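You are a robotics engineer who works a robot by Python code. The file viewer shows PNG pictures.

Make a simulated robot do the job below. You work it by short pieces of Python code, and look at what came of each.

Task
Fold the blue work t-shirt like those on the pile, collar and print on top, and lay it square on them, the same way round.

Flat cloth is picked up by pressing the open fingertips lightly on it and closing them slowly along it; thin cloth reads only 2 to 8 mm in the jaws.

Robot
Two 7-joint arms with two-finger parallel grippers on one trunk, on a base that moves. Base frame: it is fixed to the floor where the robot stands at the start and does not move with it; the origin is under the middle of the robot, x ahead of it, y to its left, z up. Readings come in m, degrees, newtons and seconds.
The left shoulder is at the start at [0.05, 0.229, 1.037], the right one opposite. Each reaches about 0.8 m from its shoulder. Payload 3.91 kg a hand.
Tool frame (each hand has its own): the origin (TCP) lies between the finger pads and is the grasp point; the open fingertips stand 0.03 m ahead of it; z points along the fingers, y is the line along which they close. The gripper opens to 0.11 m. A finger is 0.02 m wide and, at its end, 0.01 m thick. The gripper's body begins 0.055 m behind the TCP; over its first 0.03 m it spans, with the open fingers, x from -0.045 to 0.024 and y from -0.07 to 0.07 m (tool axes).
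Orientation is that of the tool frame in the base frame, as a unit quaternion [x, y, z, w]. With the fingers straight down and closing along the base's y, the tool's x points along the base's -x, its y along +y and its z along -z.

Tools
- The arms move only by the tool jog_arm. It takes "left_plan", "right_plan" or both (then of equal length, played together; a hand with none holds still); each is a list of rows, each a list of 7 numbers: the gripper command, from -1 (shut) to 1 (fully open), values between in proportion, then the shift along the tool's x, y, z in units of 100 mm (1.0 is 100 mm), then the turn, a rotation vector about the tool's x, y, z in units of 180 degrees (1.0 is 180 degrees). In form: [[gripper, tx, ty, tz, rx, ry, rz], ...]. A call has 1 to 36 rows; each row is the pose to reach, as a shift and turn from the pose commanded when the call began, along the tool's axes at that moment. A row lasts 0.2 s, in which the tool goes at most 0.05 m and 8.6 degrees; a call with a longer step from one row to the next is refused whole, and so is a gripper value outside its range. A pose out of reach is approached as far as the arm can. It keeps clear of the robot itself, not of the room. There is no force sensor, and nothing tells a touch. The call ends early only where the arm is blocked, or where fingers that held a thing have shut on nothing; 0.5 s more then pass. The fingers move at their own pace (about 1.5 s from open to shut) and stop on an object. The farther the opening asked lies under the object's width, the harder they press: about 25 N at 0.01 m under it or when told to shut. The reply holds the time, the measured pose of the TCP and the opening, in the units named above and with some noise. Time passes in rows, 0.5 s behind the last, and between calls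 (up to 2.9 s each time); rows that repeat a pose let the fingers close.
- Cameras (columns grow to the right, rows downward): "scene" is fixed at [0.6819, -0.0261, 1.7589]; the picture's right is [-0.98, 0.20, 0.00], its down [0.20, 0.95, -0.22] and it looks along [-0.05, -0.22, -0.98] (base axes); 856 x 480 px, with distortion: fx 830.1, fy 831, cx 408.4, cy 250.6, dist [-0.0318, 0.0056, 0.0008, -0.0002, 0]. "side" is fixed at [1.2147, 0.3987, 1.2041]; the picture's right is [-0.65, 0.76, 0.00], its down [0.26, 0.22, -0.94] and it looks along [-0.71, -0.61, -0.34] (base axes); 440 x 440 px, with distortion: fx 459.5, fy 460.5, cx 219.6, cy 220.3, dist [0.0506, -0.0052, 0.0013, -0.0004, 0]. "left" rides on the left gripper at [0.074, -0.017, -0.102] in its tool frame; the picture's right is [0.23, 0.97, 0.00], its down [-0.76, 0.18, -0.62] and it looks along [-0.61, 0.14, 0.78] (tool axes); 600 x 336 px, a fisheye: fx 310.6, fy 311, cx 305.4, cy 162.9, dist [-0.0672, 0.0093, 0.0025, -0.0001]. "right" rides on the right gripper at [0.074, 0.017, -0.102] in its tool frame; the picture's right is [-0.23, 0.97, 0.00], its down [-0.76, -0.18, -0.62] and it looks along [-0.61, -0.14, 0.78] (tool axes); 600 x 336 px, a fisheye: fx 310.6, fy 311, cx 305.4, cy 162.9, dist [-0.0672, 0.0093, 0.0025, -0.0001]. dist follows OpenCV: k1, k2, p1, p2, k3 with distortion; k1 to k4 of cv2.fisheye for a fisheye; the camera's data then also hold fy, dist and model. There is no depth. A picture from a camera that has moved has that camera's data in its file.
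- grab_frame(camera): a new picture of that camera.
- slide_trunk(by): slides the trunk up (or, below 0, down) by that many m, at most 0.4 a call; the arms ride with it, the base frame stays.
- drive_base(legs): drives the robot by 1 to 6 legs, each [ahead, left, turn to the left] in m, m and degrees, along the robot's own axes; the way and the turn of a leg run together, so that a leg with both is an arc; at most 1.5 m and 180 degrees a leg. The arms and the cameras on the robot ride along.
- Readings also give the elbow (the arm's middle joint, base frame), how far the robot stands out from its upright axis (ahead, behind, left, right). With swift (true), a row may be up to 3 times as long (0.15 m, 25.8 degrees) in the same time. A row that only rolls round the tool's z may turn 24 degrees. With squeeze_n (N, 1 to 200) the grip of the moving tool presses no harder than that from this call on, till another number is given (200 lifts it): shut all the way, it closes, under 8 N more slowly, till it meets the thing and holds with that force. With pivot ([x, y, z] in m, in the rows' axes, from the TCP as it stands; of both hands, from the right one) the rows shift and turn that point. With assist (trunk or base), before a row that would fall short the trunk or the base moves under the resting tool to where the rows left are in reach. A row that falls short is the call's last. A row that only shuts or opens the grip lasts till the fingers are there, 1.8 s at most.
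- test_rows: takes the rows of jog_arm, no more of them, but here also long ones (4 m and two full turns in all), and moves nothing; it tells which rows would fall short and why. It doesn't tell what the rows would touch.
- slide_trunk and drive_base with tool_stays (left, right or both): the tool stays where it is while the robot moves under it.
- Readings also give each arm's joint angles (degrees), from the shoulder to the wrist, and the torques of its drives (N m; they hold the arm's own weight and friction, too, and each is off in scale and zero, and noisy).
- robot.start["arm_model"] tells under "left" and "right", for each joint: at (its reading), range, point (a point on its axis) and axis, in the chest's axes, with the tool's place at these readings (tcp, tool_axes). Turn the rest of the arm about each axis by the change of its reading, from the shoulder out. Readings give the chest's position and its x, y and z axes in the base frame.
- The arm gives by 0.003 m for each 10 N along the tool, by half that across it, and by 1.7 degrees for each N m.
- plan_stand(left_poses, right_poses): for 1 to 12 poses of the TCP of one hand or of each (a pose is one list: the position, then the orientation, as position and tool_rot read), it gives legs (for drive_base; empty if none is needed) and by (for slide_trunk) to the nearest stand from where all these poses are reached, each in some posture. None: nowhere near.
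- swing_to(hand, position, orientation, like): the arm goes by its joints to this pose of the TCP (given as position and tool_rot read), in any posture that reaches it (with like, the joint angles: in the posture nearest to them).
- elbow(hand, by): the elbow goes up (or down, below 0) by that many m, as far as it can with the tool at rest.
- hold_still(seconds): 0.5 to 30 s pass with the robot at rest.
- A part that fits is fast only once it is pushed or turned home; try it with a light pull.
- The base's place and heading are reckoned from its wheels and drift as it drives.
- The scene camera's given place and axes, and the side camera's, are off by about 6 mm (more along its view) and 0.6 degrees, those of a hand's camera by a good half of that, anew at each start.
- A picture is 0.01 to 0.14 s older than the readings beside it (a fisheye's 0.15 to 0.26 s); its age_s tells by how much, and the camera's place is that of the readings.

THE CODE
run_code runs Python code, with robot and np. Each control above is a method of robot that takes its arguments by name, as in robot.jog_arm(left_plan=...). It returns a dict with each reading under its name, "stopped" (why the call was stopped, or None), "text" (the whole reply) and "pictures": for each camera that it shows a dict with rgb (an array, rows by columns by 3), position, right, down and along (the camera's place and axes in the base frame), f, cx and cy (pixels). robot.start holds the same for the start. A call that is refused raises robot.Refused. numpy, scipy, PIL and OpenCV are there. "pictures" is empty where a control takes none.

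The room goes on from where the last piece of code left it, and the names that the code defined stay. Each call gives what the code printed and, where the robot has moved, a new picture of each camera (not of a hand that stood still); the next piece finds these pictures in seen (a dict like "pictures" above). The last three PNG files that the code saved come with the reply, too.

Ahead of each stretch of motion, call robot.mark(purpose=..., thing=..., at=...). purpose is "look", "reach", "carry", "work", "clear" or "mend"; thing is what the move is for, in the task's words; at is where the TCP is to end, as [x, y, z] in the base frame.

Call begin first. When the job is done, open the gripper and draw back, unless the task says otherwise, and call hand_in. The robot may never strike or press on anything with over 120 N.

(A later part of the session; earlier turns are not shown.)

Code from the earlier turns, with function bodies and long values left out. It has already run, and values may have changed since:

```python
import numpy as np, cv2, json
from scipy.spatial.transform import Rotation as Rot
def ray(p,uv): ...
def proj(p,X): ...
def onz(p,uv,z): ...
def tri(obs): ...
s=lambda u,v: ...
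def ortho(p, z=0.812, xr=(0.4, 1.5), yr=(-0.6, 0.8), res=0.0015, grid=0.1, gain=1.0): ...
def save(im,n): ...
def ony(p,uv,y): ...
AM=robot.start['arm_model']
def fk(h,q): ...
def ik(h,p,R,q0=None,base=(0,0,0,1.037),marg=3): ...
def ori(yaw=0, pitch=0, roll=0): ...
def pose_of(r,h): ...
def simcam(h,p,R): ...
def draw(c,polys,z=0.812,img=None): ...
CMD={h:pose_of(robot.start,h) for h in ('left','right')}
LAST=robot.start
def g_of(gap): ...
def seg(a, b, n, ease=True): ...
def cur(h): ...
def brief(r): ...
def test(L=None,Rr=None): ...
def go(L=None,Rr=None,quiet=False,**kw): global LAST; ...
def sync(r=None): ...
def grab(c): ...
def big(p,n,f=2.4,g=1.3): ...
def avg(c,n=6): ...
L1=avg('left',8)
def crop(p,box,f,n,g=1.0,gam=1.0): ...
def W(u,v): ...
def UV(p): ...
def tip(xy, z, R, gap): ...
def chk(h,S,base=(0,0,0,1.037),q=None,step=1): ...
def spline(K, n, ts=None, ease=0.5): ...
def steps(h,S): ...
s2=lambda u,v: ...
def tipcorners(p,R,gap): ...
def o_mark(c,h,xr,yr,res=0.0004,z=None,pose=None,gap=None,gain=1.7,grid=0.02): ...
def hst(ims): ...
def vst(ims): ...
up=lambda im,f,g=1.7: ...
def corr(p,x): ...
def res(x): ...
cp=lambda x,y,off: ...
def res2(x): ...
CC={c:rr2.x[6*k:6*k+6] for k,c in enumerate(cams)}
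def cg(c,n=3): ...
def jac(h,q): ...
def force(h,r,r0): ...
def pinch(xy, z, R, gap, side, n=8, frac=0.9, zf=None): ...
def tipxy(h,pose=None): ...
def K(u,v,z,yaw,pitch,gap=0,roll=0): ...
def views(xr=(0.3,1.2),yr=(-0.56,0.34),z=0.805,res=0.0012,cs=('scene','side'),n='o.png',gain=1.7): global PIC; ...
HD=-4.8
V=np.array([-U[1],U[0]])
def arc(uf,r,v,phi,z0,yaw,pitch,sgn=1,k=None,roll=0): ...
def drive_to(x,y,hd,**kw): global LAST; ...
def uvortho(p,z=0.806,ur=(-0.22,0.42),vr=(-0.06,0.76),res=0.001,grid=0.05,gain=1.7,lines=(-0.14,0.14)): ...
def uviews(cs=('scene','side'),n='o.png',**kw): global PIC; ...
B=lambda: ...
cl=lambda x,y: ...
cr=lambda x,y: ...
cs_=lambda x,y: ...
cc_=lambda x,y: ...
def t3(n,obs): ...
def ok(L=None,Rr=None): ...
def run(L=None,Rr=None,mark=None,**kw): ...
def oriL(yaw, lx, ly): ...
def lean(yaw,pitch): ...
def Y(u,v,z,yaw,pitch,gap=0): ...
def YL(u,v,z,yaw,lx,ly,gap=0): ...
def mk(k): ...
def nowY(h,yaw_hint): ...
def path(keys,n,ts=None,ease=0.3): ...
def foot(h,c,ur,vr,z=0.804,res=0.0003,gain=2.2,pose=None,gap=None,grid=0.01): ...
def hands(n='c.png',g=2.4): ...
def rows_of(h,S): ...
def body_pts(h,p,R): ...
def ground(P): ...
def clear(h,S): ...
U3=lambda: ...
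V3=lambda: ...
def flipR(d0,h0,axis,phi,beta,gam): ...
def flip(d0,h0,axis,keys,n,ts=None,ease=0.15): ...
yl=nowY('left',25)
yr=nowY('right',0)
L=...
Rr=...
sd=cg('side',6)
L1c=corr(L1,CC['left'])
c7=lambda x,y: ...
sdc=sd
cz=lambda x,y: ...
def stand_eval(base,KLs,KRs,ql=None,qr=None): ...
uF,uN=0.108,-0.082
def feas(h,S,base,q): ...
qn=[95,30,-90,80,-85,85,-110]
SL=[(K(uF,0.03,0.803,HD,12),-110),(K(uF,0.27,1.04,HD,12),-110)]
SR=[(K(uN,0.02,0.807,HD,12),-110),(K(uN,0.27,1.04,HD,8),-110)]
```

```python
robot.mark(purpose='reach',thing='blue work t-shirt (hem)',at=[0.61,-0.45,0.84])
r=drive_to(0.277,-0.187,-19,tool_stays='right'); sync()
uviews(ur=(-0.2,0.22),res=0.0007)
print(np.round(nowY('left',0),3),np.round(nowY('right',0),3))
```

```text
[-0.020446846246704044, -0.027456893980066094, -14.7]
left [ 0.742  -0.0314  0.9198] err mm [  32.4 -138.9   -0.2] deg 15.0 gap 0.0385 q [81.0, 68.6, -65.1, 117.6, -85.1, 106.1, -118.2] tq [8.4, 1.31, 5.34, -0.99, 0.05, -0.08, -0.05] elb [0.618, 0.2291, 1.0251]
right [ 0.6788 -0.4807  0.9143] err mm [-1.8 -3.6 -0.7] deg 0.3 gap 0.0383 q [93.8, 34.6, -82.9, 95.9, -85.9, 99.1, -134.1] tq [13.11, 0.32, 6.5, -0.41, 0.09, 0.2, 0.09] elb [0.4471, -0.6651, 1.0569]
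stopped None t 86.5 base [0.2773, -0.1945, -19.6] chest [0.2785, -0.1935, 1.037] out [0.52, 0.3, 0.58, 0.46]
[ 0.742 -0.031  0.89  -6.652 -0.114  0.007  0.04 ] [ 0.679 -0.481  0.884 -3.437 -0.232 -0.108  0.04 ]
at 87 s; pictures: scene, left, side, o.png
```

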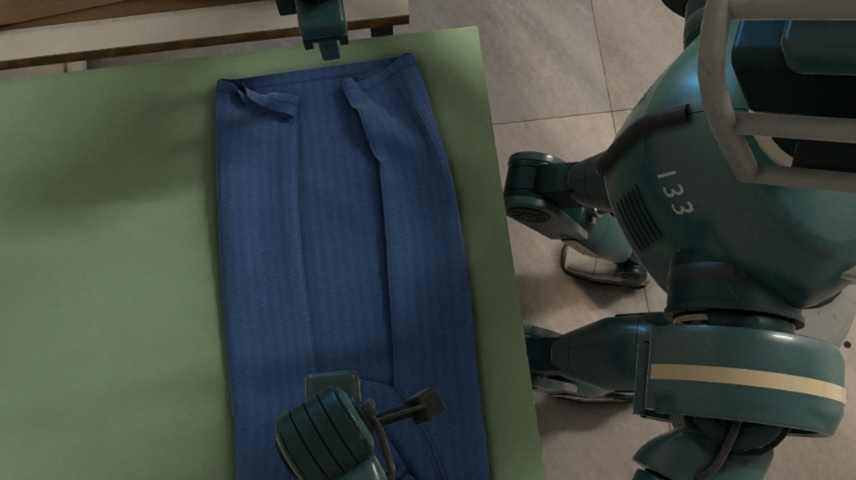

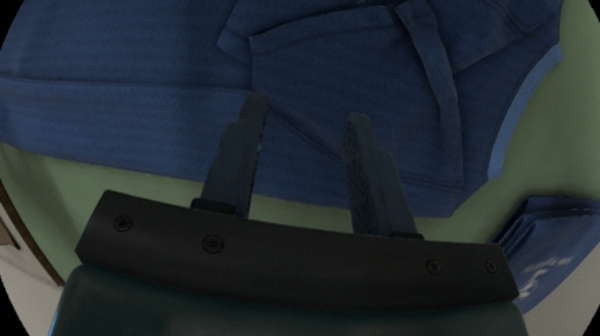

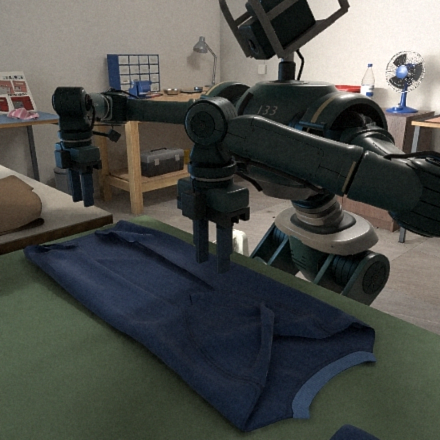

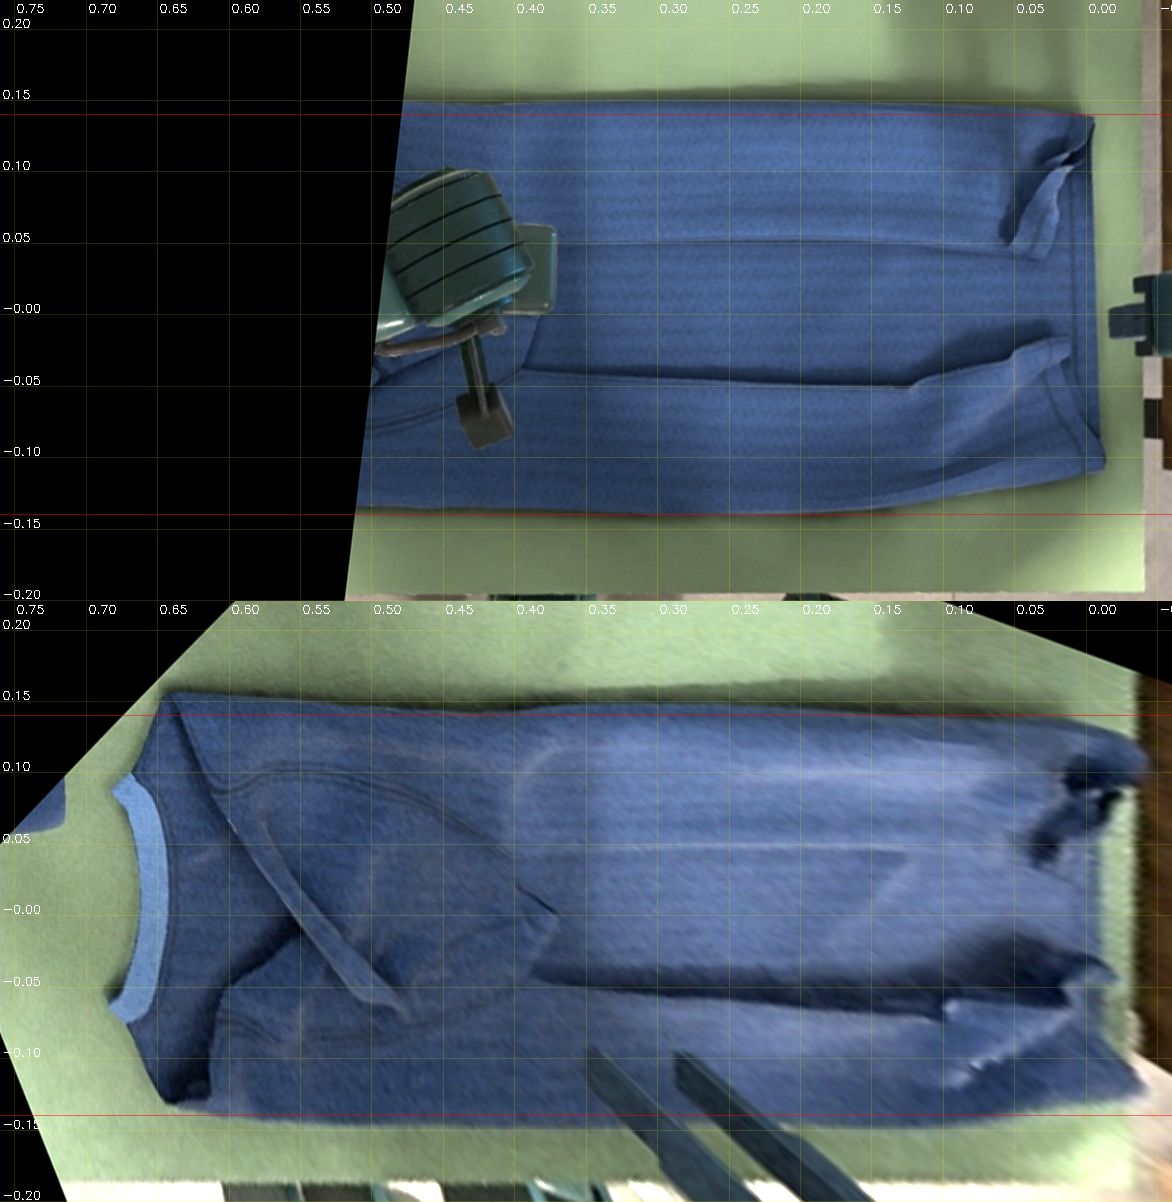

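```python
from scipy.spatial import cKDTree
def dense(h):
    g=lambda a,b,n:np.linspace(a,b,n)
    P=[(x,y,z) for x in g(-.045,.024,5) for y in g(-.07,.07,9) for z in g(-.055,-.085,3)]
    P+=[(x,y,z) for x in g(-.058,.03,6) for y in g(-.035,.035,5) for z in g(-.075,-.12,4)]
    P+=[(.047*np.cos(a),.047*np.sin(a),z) for a in np.arange(0,6.28,.4) for z in g(-.12,-.235,8)]
    cy=-.017 if h=='left' else .017
    P+=[(.082+a,cy+b,-.11+c) for a in g(-.022,.022,3) for b in g(-.02,.02,3) for c in g(-.022,.022,3)]
    return np.array(P)
DN={h:dense(h) for h in('left','right')}
def hh(L,Rr): return [int(1000*cKDTree(a[0]+DN['left']@a[1].T).query(b[0]+DN['right']@b[1].T)[0].min()) for a,b in zip(L,Rr)]
L=path([nowY('left',0),Y(0.055,0.20,0.862,HD,8,0.05),Y(0.066,0.115,0.816,HD,9,0.05),Y(0.080,0.035,0.815,HD,11,0.05),Y(0.110,0.030,0.832,HD,13,0.05)],20,ts=[0,.36,.56,.84,1])
Rr=path([nowY('right',0),Y(-0.098,0.015,0.862,HD,14,0.05),Y(-0.098,0.021,0.85,HD,16,0.05),Y(-0.084,0.022,0.836,HD,16,0.05)],20,ts=[0,.45,.84,1])
print(hh(L,Rr),clear('right',Rr))
r=run(L,Rr,('reach','blue work t-shirt (hem corners)'))
if r:
    l=cg('left'); r_=cg('right')
    save(hst([foot('left',l,(0.0,0.2),(-0.06,0.14),z=0.808),foot('right',r_,(-0.17,0.03),(-0.06,0.14),z=0.808)]),'o.png')
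```

```text
[278, 244, 209, 174, 144, 119, 99, 68, 41, 20, 17, 18, 20, 21, 22, 22, 22, 23, 27, 32] [146, 144, 140, 137, 134, 130, 127, 139, 138, 136, 134, 132, 130, 129, 127, 125, 122, 118, 114, 110]
left steps 0.034 1.3 20
right steps 0.014 1.9 20
every row is in reach
left [ 0.7962 -0.4511  0.8646] err mm [-0.2  0.6  1.1] deg 0.2 gap 0.0494 q [88.7, -9.4, -84.1, 47.8, -107.4, 89.3, -108.6] tq [15.08, -0.39, 4.28, -0.2, -0.24, -0.24, -0.04] elb [0.6638, -0.1609, 1.0319]
right [ 0.6007 -0.443   0.8671] err mm [-0.2  0.4 -0.5] deg 0.2 gap 0.0482 q [88.4, 45.5, -85.5, 128.8, -103.7, 87.6, -111.6] tq [10.73, -0.44, 5.93, -0.36, -0.08, 0.15, 0.08] elb [0.399, -0.6979, 1.0322]
stopped None t 91.0 base [0.2772, -0.1944, -19.6] chest [0.2783, -0.1932, 1.0368] out [0.6, 0.3, 0.3, 0.5]
at 91 s; pictures: scene, right, left, side, o.png
```

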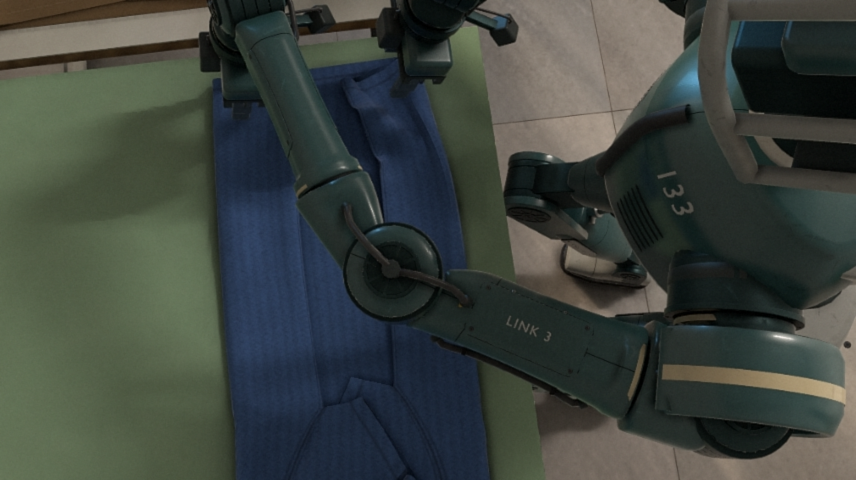

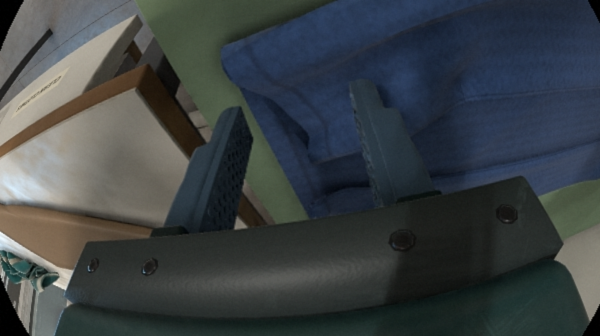

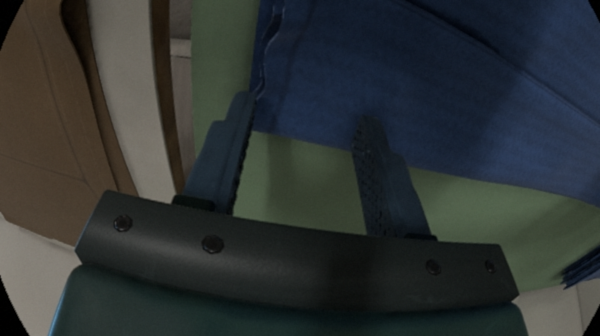

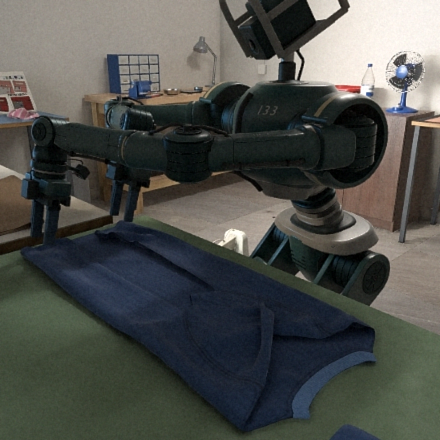

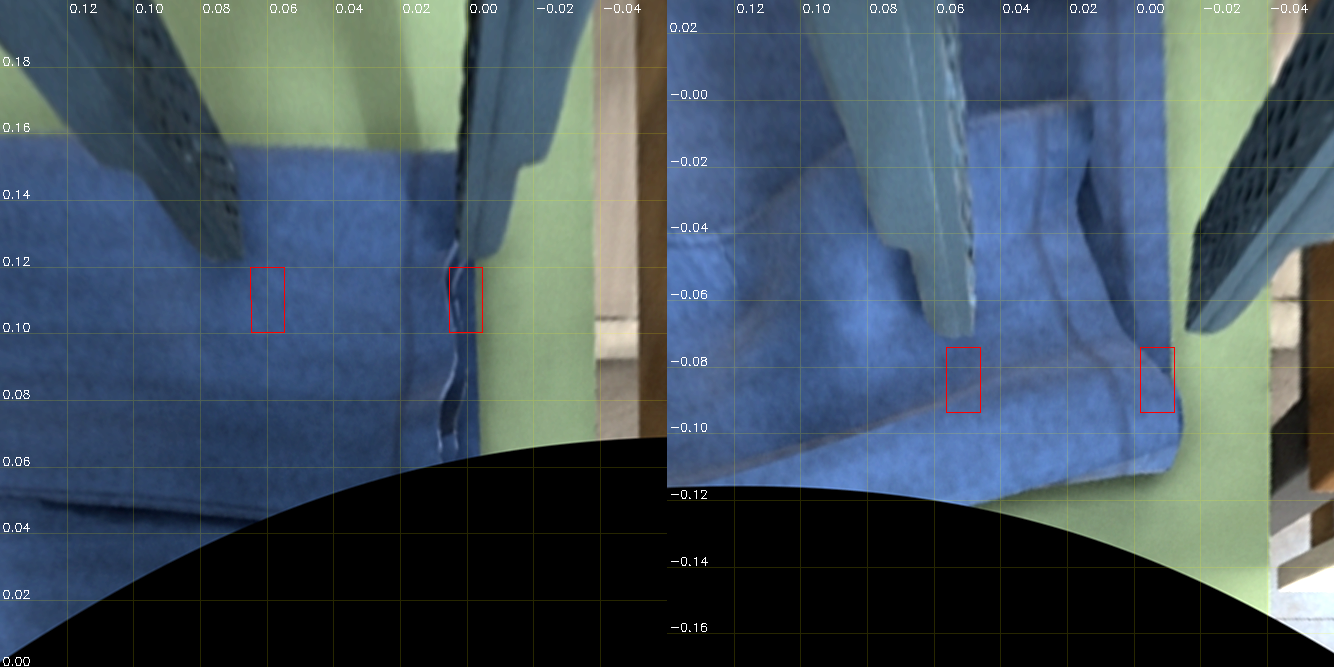

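```python
r0=LAST
gL=(0.114,0.038); gR=(-0.082,0.030)
L=path([nowY('left',0),Y(*gL,0.802,HD,13,0.05)],5,ease=0.8)
Rr=path([nowY('right',0),Y(*gR,0.805,HD,16,0.05)],5,ease=0.8)
r=run(L,Rr,('reach','blue work t-shirt (hem corners)'))
print(force('left',r,r0),force('right',r,r0)); hands()
```

```text
left steps 0.009 0.0 5
right steps 0.009 0.0 5
every row is in reach
left [ 0.8011 -0.4438  0.8361] err mm [0.  0.3 2.6] deg 0.3 gap 0.0494 q [86.0, -7.8, -85.7, 49.3, -108.5, 86.6, -108.2] tq [13.49, -0.21, 3.43, -0.42, -0.12, 0.03, -0.07] elb [0.668, -0.1529, 1.0167]
right [ 0.6038 -0.4353  0.8386] err mm [0.2 0.3 2. ] deg 0.4 gap 0.0482 q [85.0, 43.9, -88.1, 128.3, -109.1, 85.6, -110.0] tq [8.44, 0.34, 4.13, -0.13, -0.1, -0.14, 0.09] elb [0.4061, -0.6929, 1.0169]
stopped None t 92.3 base [0.2772, -0.1944, -19.6] chest [0.2778, -0.193, 1.0369] out [0.6, 0.3, 0.3, 0.49]
[ 0.6 -0.7  2.9] [0.4 0.9 5.8]
at 92 s; pictures: scene, right, left, side, c.png
```

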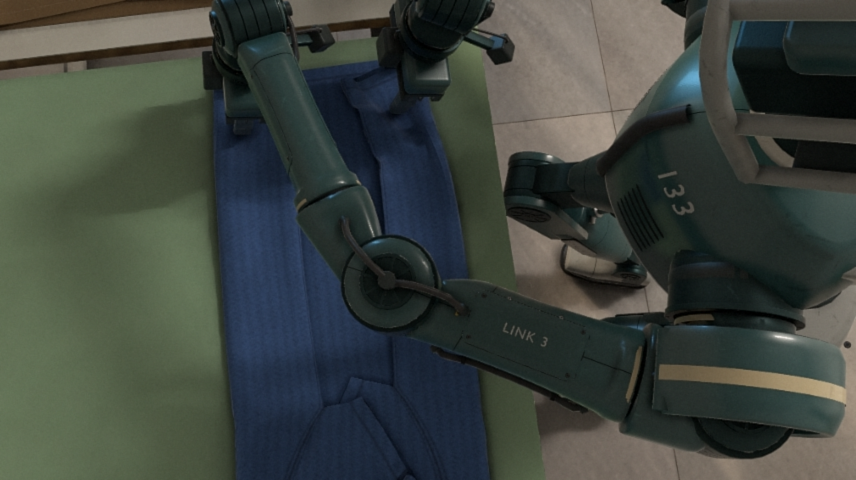

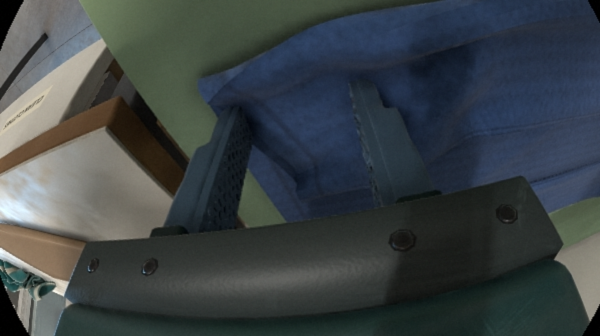

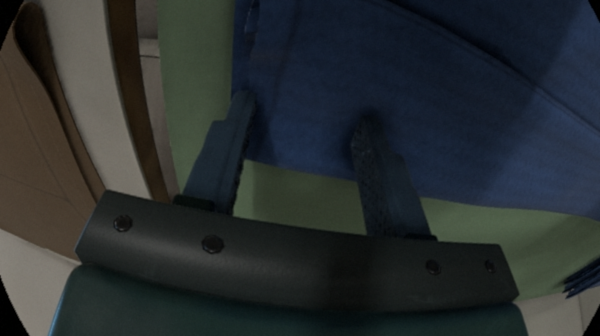

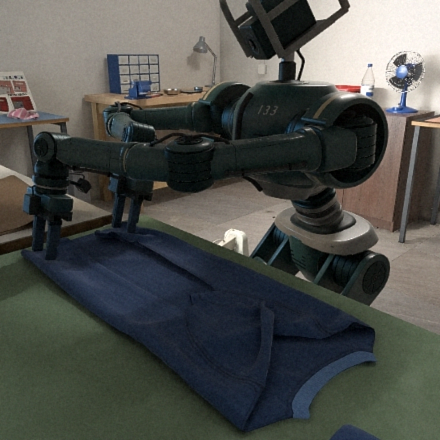

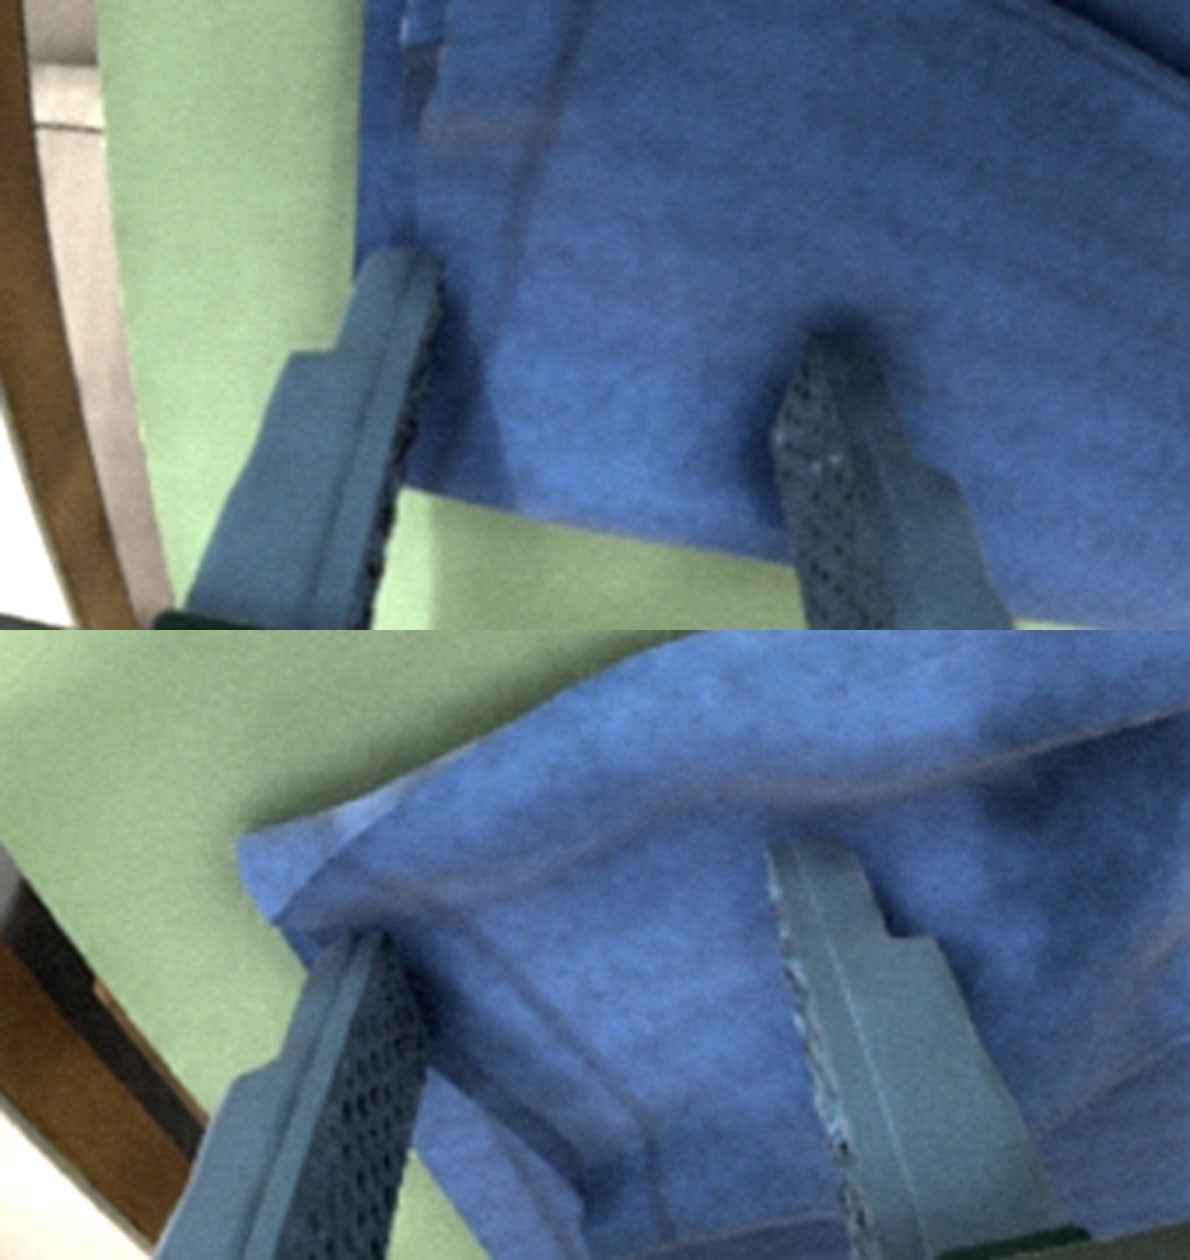

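```python
L=pinch(W(*gL),0.800,ori(HD,13),0.05,+1,n=9); Rr=pinch(W(*gR),0.8045,ori(HD,16),0.05,+1,n=9)
r=run(L,Rr,('work','blue work t-shirt (pinch the hem)'))
print(force('left',r,r0),force('right',r,r0)); hands()
print(UV(tipxy('left')),UV(tipxy('right')))
```

```text
left steps 0.003 0.0 9
right steps 0.003 0.0 9
every row is in reach
left [ 0.8026 -0.4242  0.8355] err mm [-0.1 -0.3  4. ] deg 0.5 gap 0.0086 q [85.7, -2.9, -85.8, 56.2, -108.4, 87.1, -106.5] tq [12.38, 0.51, 3.06, -0.7, -0.18, 0.24, -0.05] elb [0.6799, -0.13, 1.0151]
right [ 0.6052 -0.4157  0.8388] err mm [-0.1 -0.3  2.7] deg 0.2 gap 0.0071 q [84.9, 40.0, -88.1, 127.7, -109.3, 86.8, -106.6] tq [8.86, -0.26, 4.29, 0.33, 0.27, -0.01, 0.14] elb [0.4241, -0.6819, 1.0151]
stopped None t 99.4 base [0.2772, -0.1944, -19.6] chest [0.2777, -0.193, 1.0368] out [0.6, 0.3, 0.3, 0.47]
[ 0.6 -1.8  4.7] [2.1 0.5 4.2]
[0.114   0.05825] [-0.082    0.05025]
at 99 s; pictures: scene, right, left, side, c.png
```

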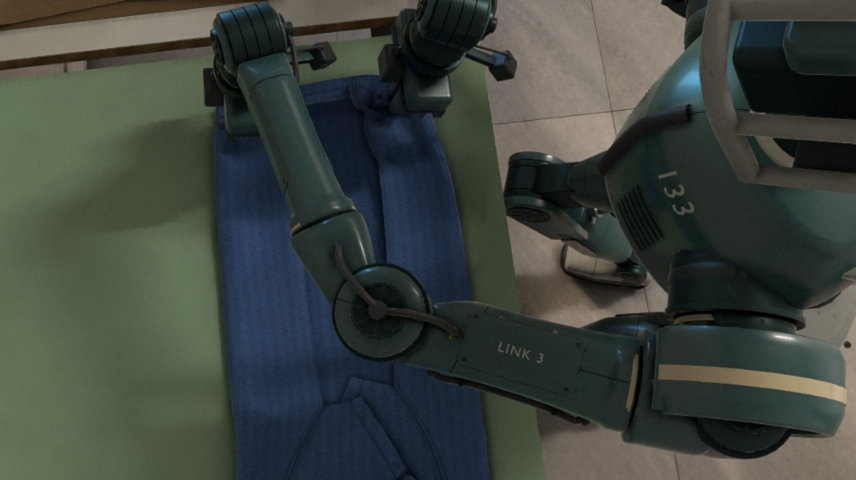

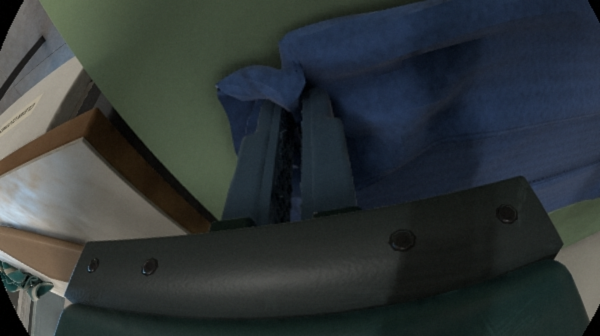

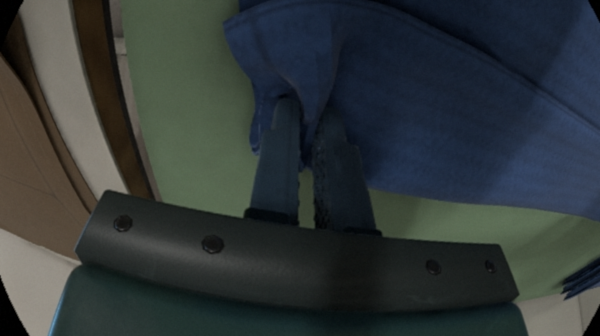

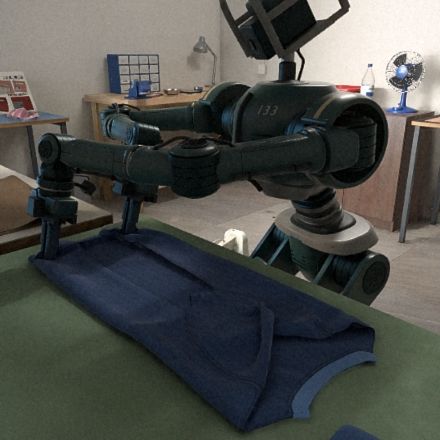

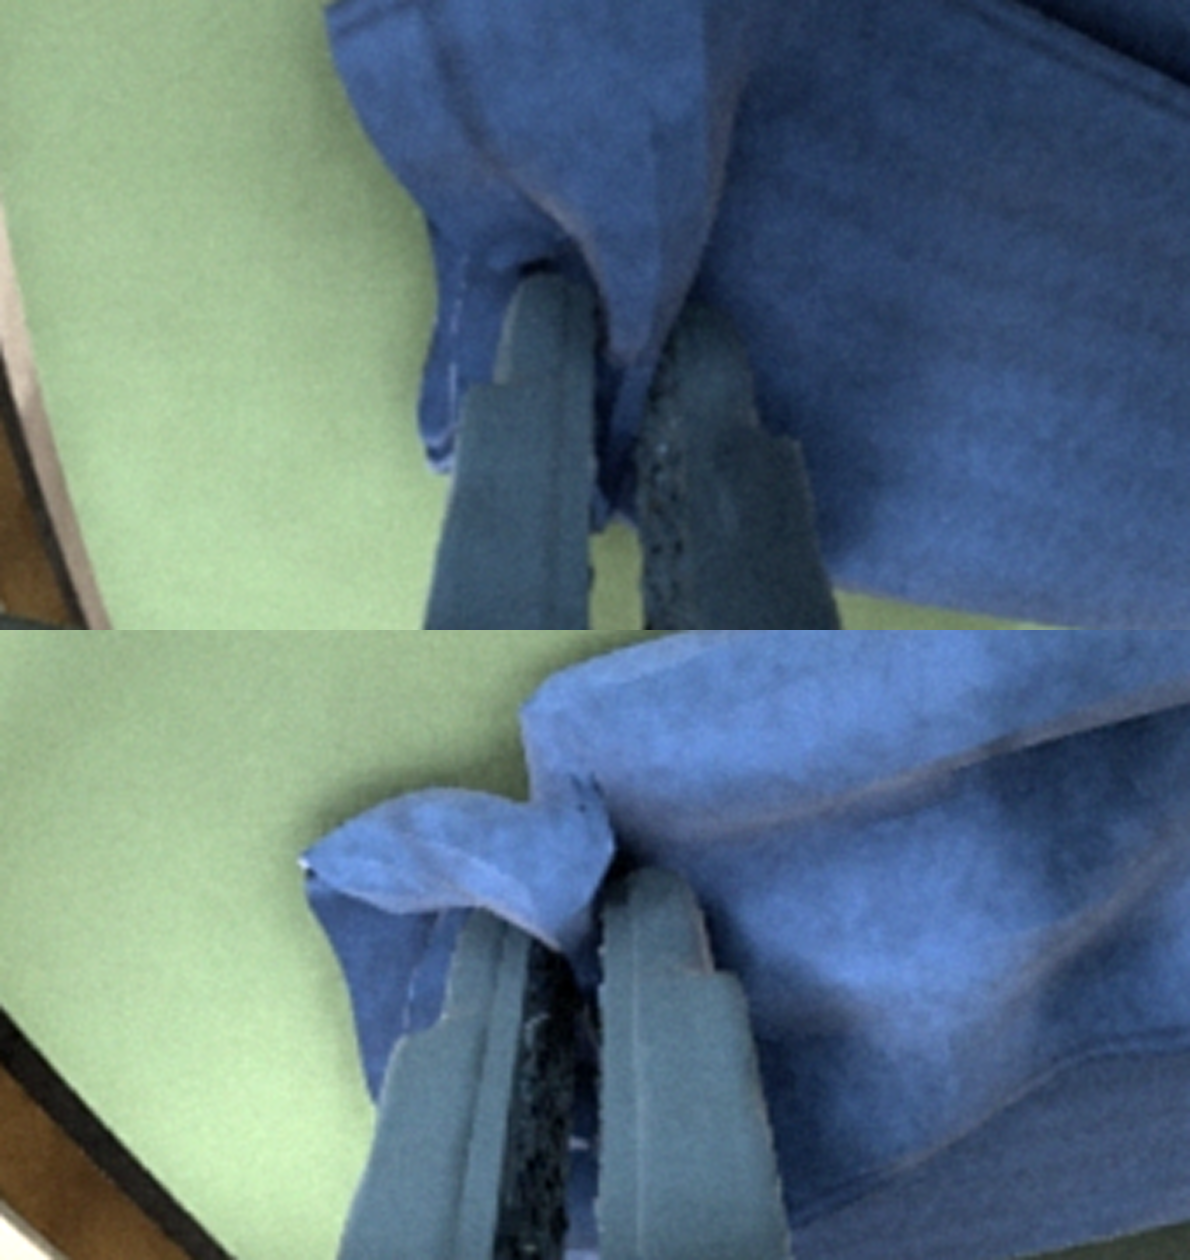

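```python
L=path([nowY('left',0),Y(0.114,0.080,0.855,HD,13),Y(0.114,0.130,0.935,HD,14),Y(0.114,0.196,1.025,HD,15)],12,ts=[0,.24,.6,1],ease=0.5)
Rr=path([nowY('right',0),Y(-0.082,0.072,0.857,HD,16),Y(-0.082,0.122,0.937,HD,15),Y(-0.082,0.188,1.027,HD,14)],12,ts=[0,.24,.6,1],ease=0.5)
print(hh(L,Rr))
r=run(L,Rr,('work','blue work t-shirt (fold hem up to the collar)'))
sd=cg('side',4); crop(sd,(0,60,400,440),3,'c.png',2.6,0.9)
```

```text
[34, 34, 35, 35, 34, 32, 30, 29, 28, 27, 26, 26]
left steps 0.029 0.4 12
right steps 0.029 0.4 12
every row is in reach
left [ 0.814  -0.2859  1.0565] err mm [ 0.7  0.7 -0.1] deg 0.2 gap 0.008 q [110.7, 19.6, -83.5, 75.7, -88.4, 103.0, -109.4] tq [13.9, -0.23, 5.58, -2.19, -0.32, -0.11, -0.04] elb [0.6931, -0.006, 1.145]
right [ 0.6183 -0.2779  1.0585] err mm [ 0.5  0.3 -0. ] deg 0.1 gap 0.0037 q [115.8, 11.3, -76.4, 102.8, -74.7, 99.2, -99.6] tq [10.26, 2.23, 5.75, -2.48, -0.2, 0.09, 0.14] elb [0.4953, -0.556, 1.176]
stopped None t 102.3 base [0.2772, -0.1944, -19.6] chest [0.2783, -0.1932, 1.0371] out [0.56, 0.3, 0.38, 0.33]
at 103 s; pictures: scene, right, left, side, c.png
```

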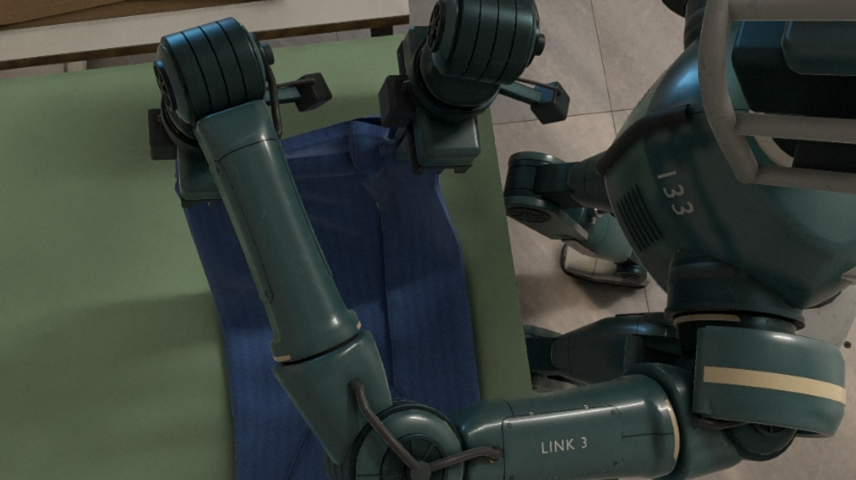

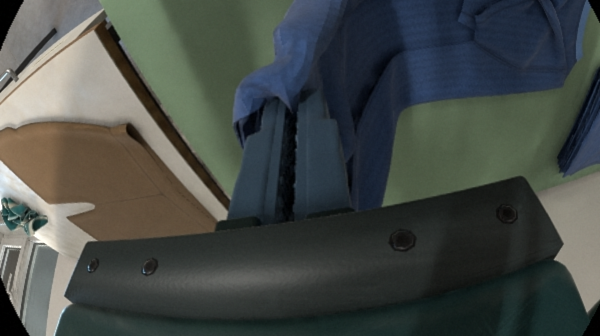

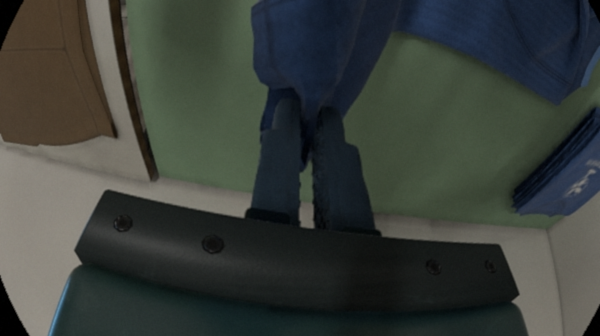

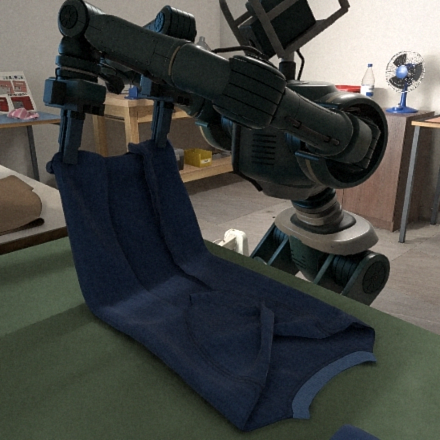

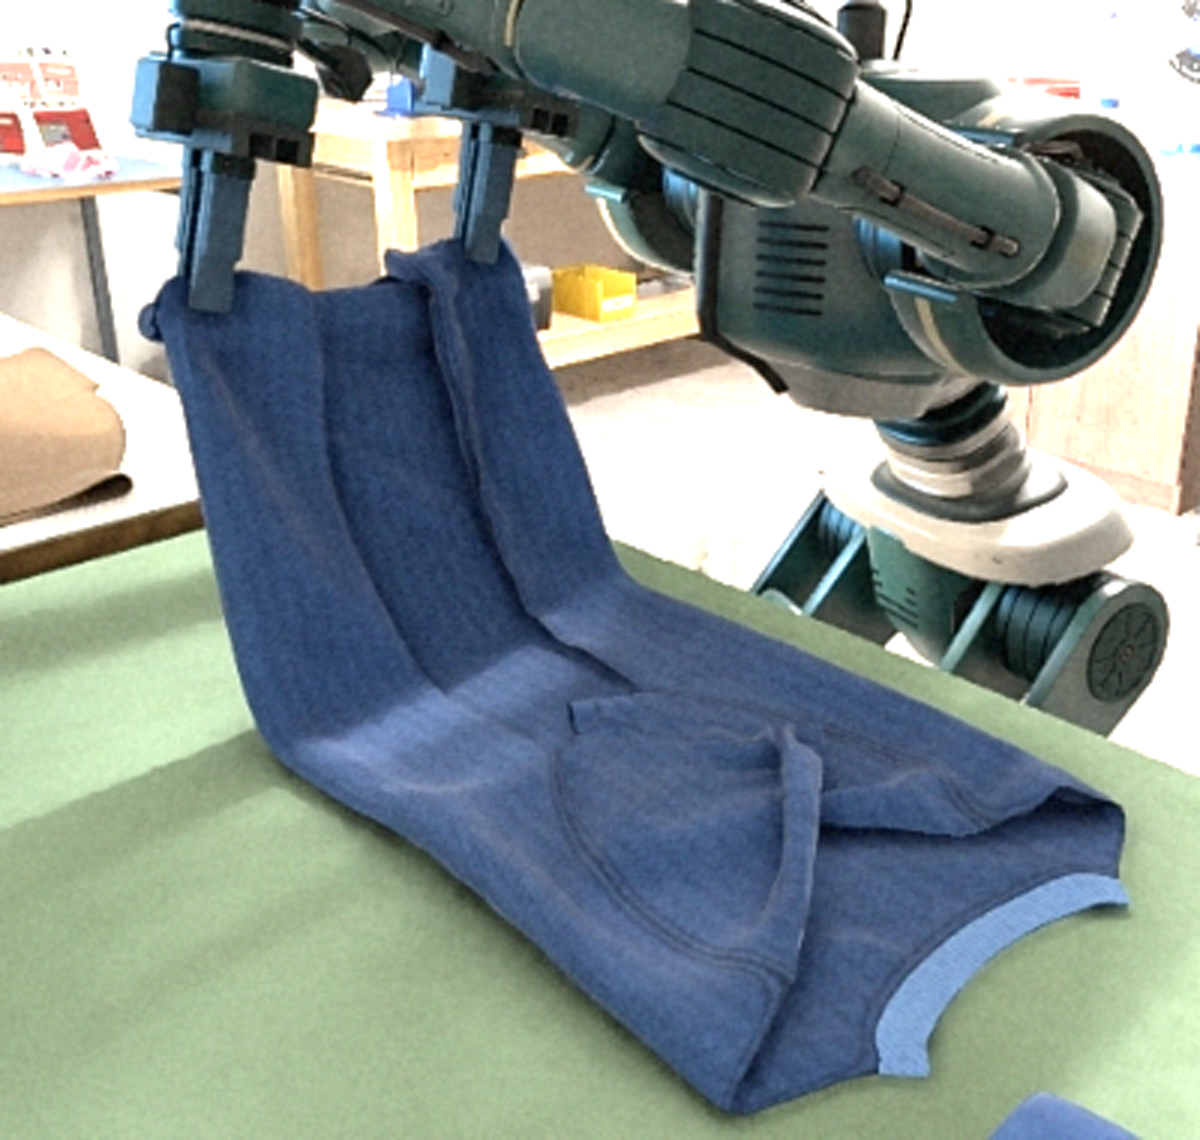

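```python
robot.mark(purpose='work',thing='blue work t-shirt (fold hem up to the collar)',at=list(map(float,CMD['left'][0]+0.19*V3())))
bx,by,bh=LAST['robot x, y, heading']
r=drive_to(bx+0.19*V[0],by+0.19*V[1],bh); sync()
print(UV(tipxy('left')),UV(tipxy('right')))
uviews(ur=(-0.2,0.22),res=0.0008)
```

```text
[-0.0485346940078002, 0.1836964438348473, 0.0]
left [ 0.8296 -0.0938  1.0571] err mm [ 16.3 192.8   0.5] deg 0.3 gap 0.008 q [110.8, 19.6, -83.4, 75.8, -88.4, 103.0, -109.3] tq [14.0, -0.11, 5.23, -2.12, -0.31, -0.07, -0.04] elb [0.709, 0.1859, 1.1451]
right [ 0.6347 -0.0859  1.0586] err mm [1.690e+01 1.923e+02 1.000e-01] deg 0.2 gap 0.0037 q [115.8, 11.3, -76.4, 102.8, -74.7, 99.2, -99.6] tq [10.24, 1.96, 5.75, -2.76, -0.12, 0.07, 0.09] elb [0.512, -0.365, 1.1752]
stopped None t 105.0 base [0.2935, -0.0039, -19.4] chest [0.2951, -0.0021, 1.037] out [0.56, 0.3, 0.38, 0.33]
[0.11412056 0.38951426] [-0.08122248  0.38099012]
at 106 s; pictures: scene, right, left, side, o.png
```

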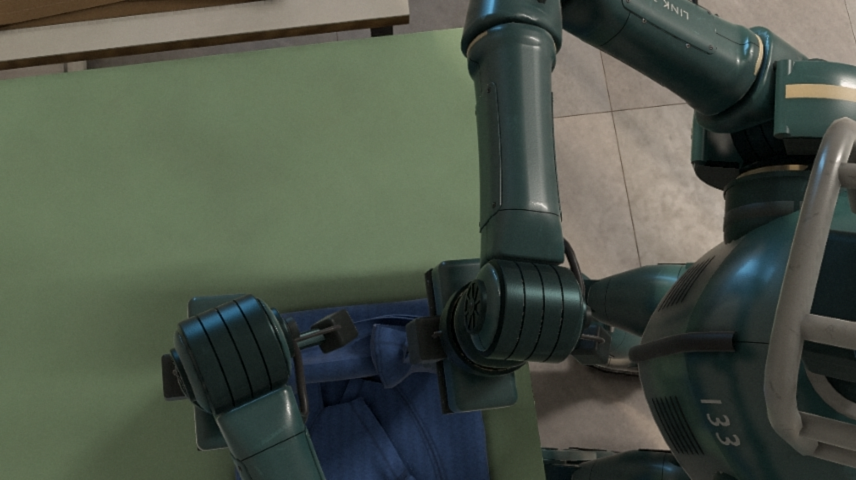

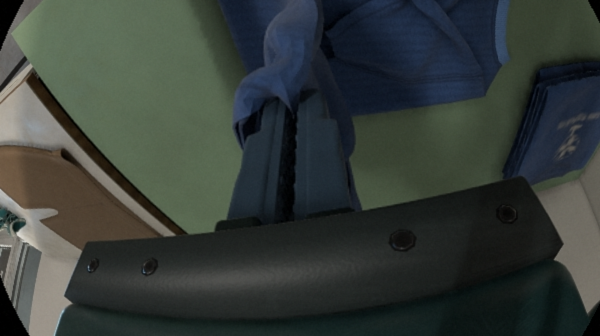

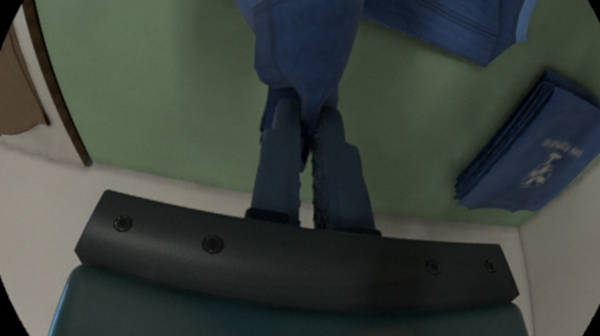

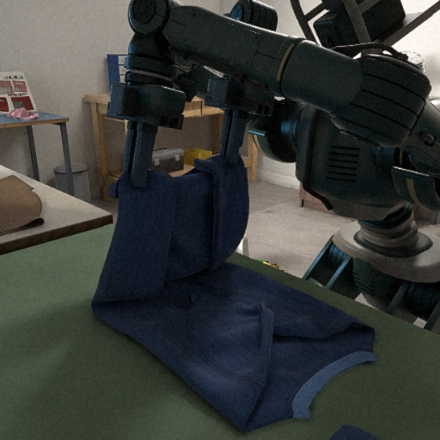

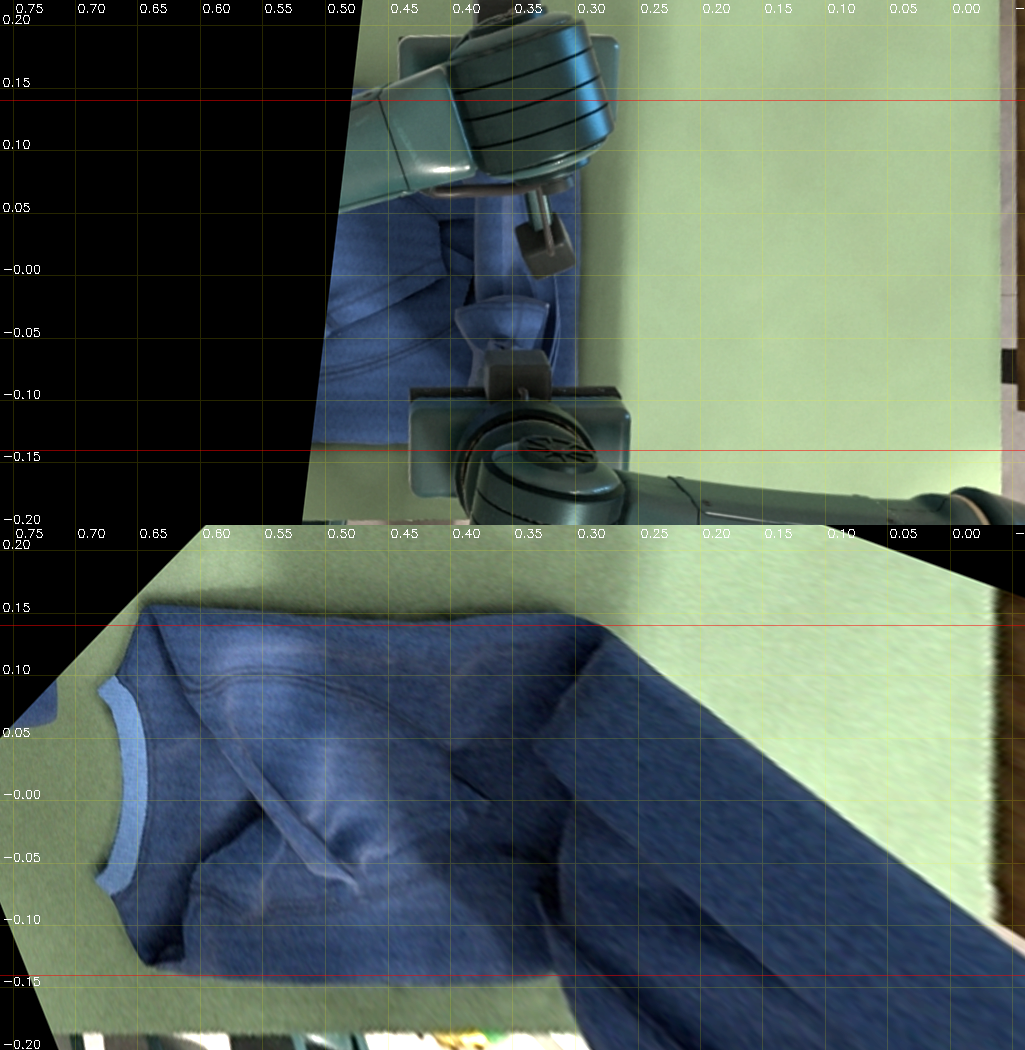

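```python
robot.mark(purpose='work',thing='blue work t-shirt (fold hem up to the collar)',at=list(map(float,CMD['left'][0]+0.105*V3())))
bx,by,bh=LAST['robot x, y, heading']
r=drive_to(bx+0.105*V[0],by+0.105*V[1],bh); sync()
print(UV(tipxy('left')),UV(tipxy('right')))
uviews(ur=(-0.2,0.22),res=0.0008)
```

```text
[-0.026467282615526923, 0.10160946290060699, 0.0]
left [0.8386 0.0104 1.057 ] err mm [ 9.000e+00  1.042e+02 -1.000e-01] deg 0.1 gap 0.008 q [110.8, 19.6, -83.4, 75.8, -88.4, 103.0, -109.3] tq [14.09, -0.17, 5.29, -2.29, -0.27, -0.06, -0.04] elb [0.7179, 0.2899, 1.1451]
right [0.6439 0.0184 1.0587] err mm [9.200e+00 1.043e+02 1.000e-01] deg 0.0 gap 0.0037 q [115.8, 11.3, -76.4, 102.8, -74.7, 99.2, -99.6] tq [10.11, 1.79, 5.87, -2.68, -0.15, 0.06, 0.12] elb [0.521, -0.26, 1.1752]
stopped None t 107.9 base [0.3044, 0.1012, -19.5] chest [0.304, 0.1026, 1.0373] out [0.56, 0.3, 0.38, 0.33]
[0.11436951 0.49409412] [-0.08078235  0.48569416]
at 108 s; pictures: scene, right, left, side, o.png
```

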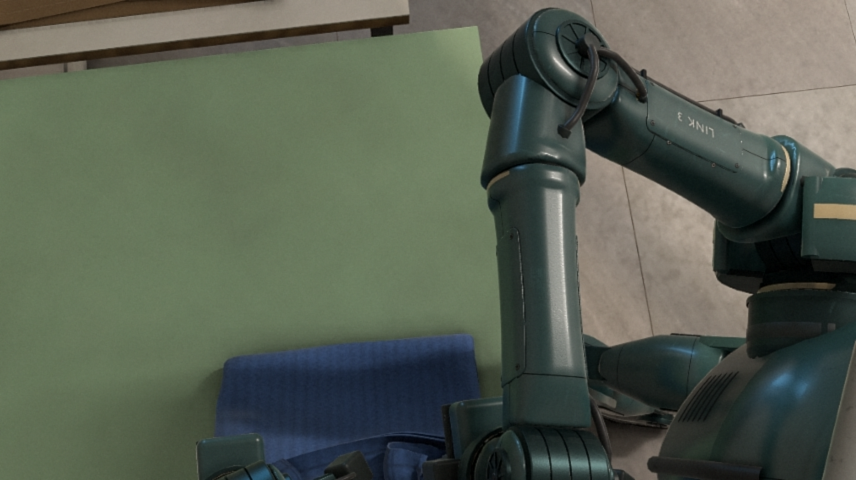

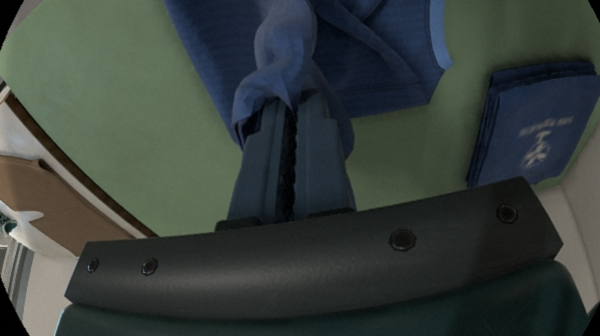

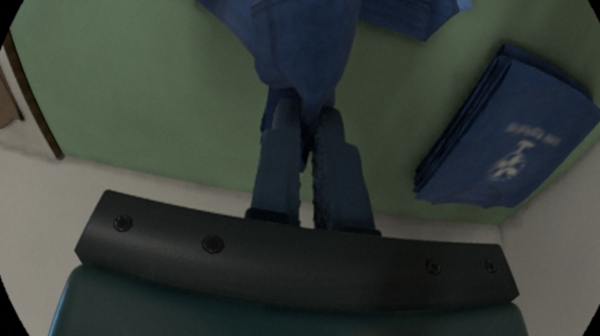

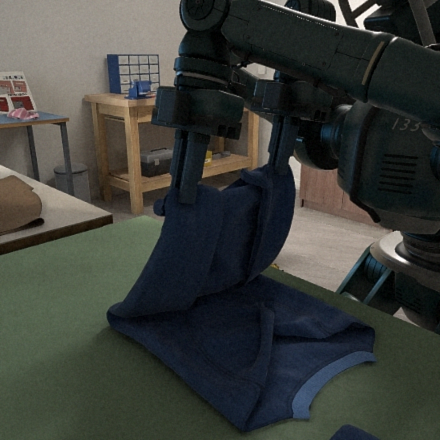

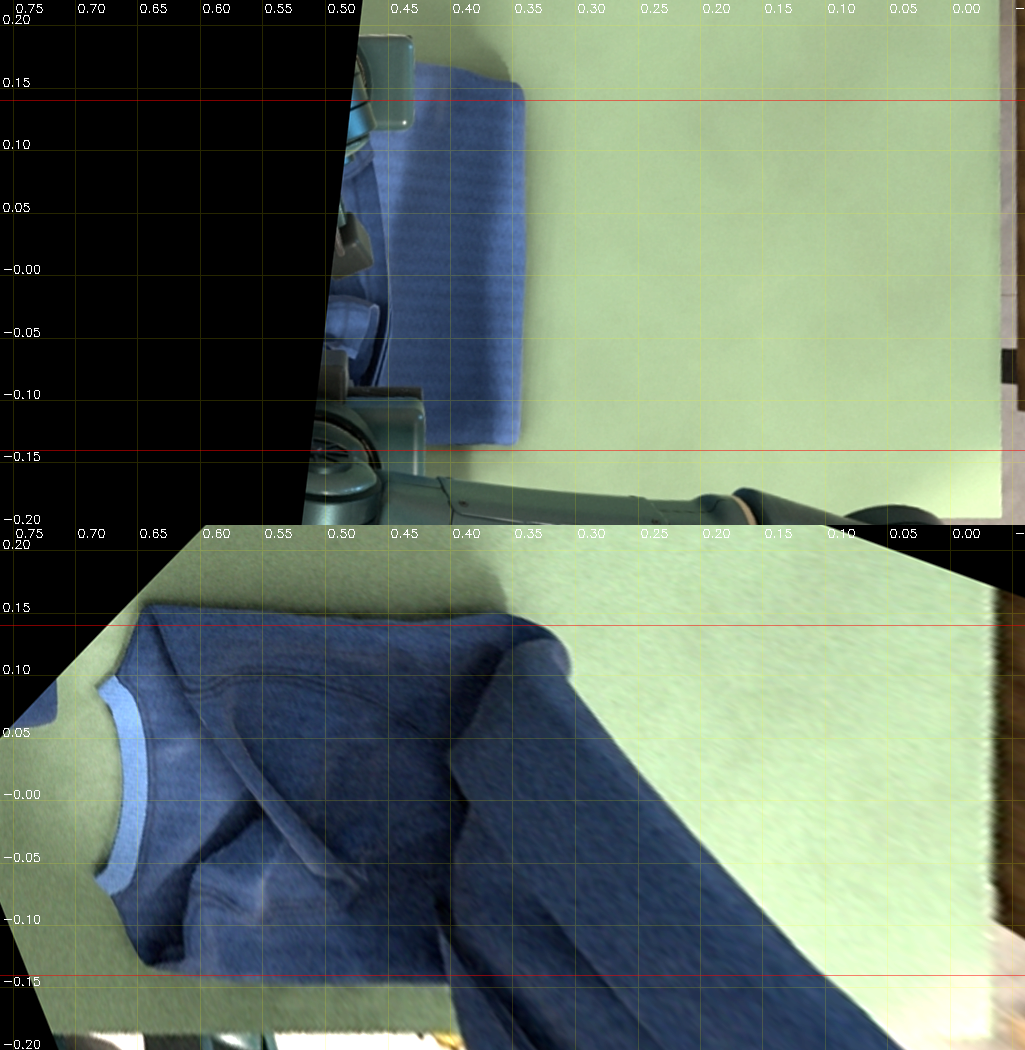

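```python
L=path([nowY('left',0),YL(0.116,0.528,0.955,HD,11,-7),YL(0.117,0.570,0.890,HD,9,-12),YL(0.118,0.606,0.838,HD,7,-16)],12,ts=[0,.36,.7,1],ease=0.5)
Rr=path([nowY('right',0),YL(-0.080,0.522,0.957,HD,12,-6),YL(-0.080,0.566,0.892,HD,11,-10),YL(-0.080,0.604,0.838,HD,10,-13)],12,ts=[0,.36,.7,1],ease=0.5)
print(hh(L,Rr),clear('left',L))
r=run(L,Rr,('work','blue work t-shirt (fold hem up to the collar)'))
uviews(ur=(-0.2,0.22),vr=(0.25,0.8),res=0.0007)
sd=cg('side',6); crop(sd,(90,220,410,440),4,'c.png',2.8,0.9)
```

```text
[27, 28, 29, 30, 32, 33, 34, 35, 36, 37, 38, 39] [290, 276, 259, 240, 218, 196, 174, 153, 135, 119, 107, 98]
left steps 0.025 1.8 12
right steps 0.025 1.3 12
every row is in reach
left [0.8558 0.1301 0.8701] err mm [ 0.1  0.9 -0.6] deg 0.3 gap 0.0079 q [86.6, 51.4, -82.8, 99.6, -91.5, 77.5, -117.5] tq [11.92, 0.24, 6.38, -0.6, 0.02, -0.32, -0.04] elb [0.6999, 0.4501, 1.027]
right [0.6569 0.1433 0.8706] err mm [ 0.2  1.  -0.2] deg 0.3 gap 0.0036 q [103.6, -19.3, -96.7, 87.2, -87.7, 91.8, -89.1] tq [10.16, 2.85, 6.09, -1.35, -0.09, 0.37, 0.08] elb [0.5792, -0.1081, 1.102]
stopped None t 111.1 base [0.3045, 0.1015, -19.5] chest [0.3041, 0.1034, 1.0371] out [0.55, 0.3, 0.52, 0.3]
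at 111 s; pictures: scene, right, left, side, o.png, c.png
```

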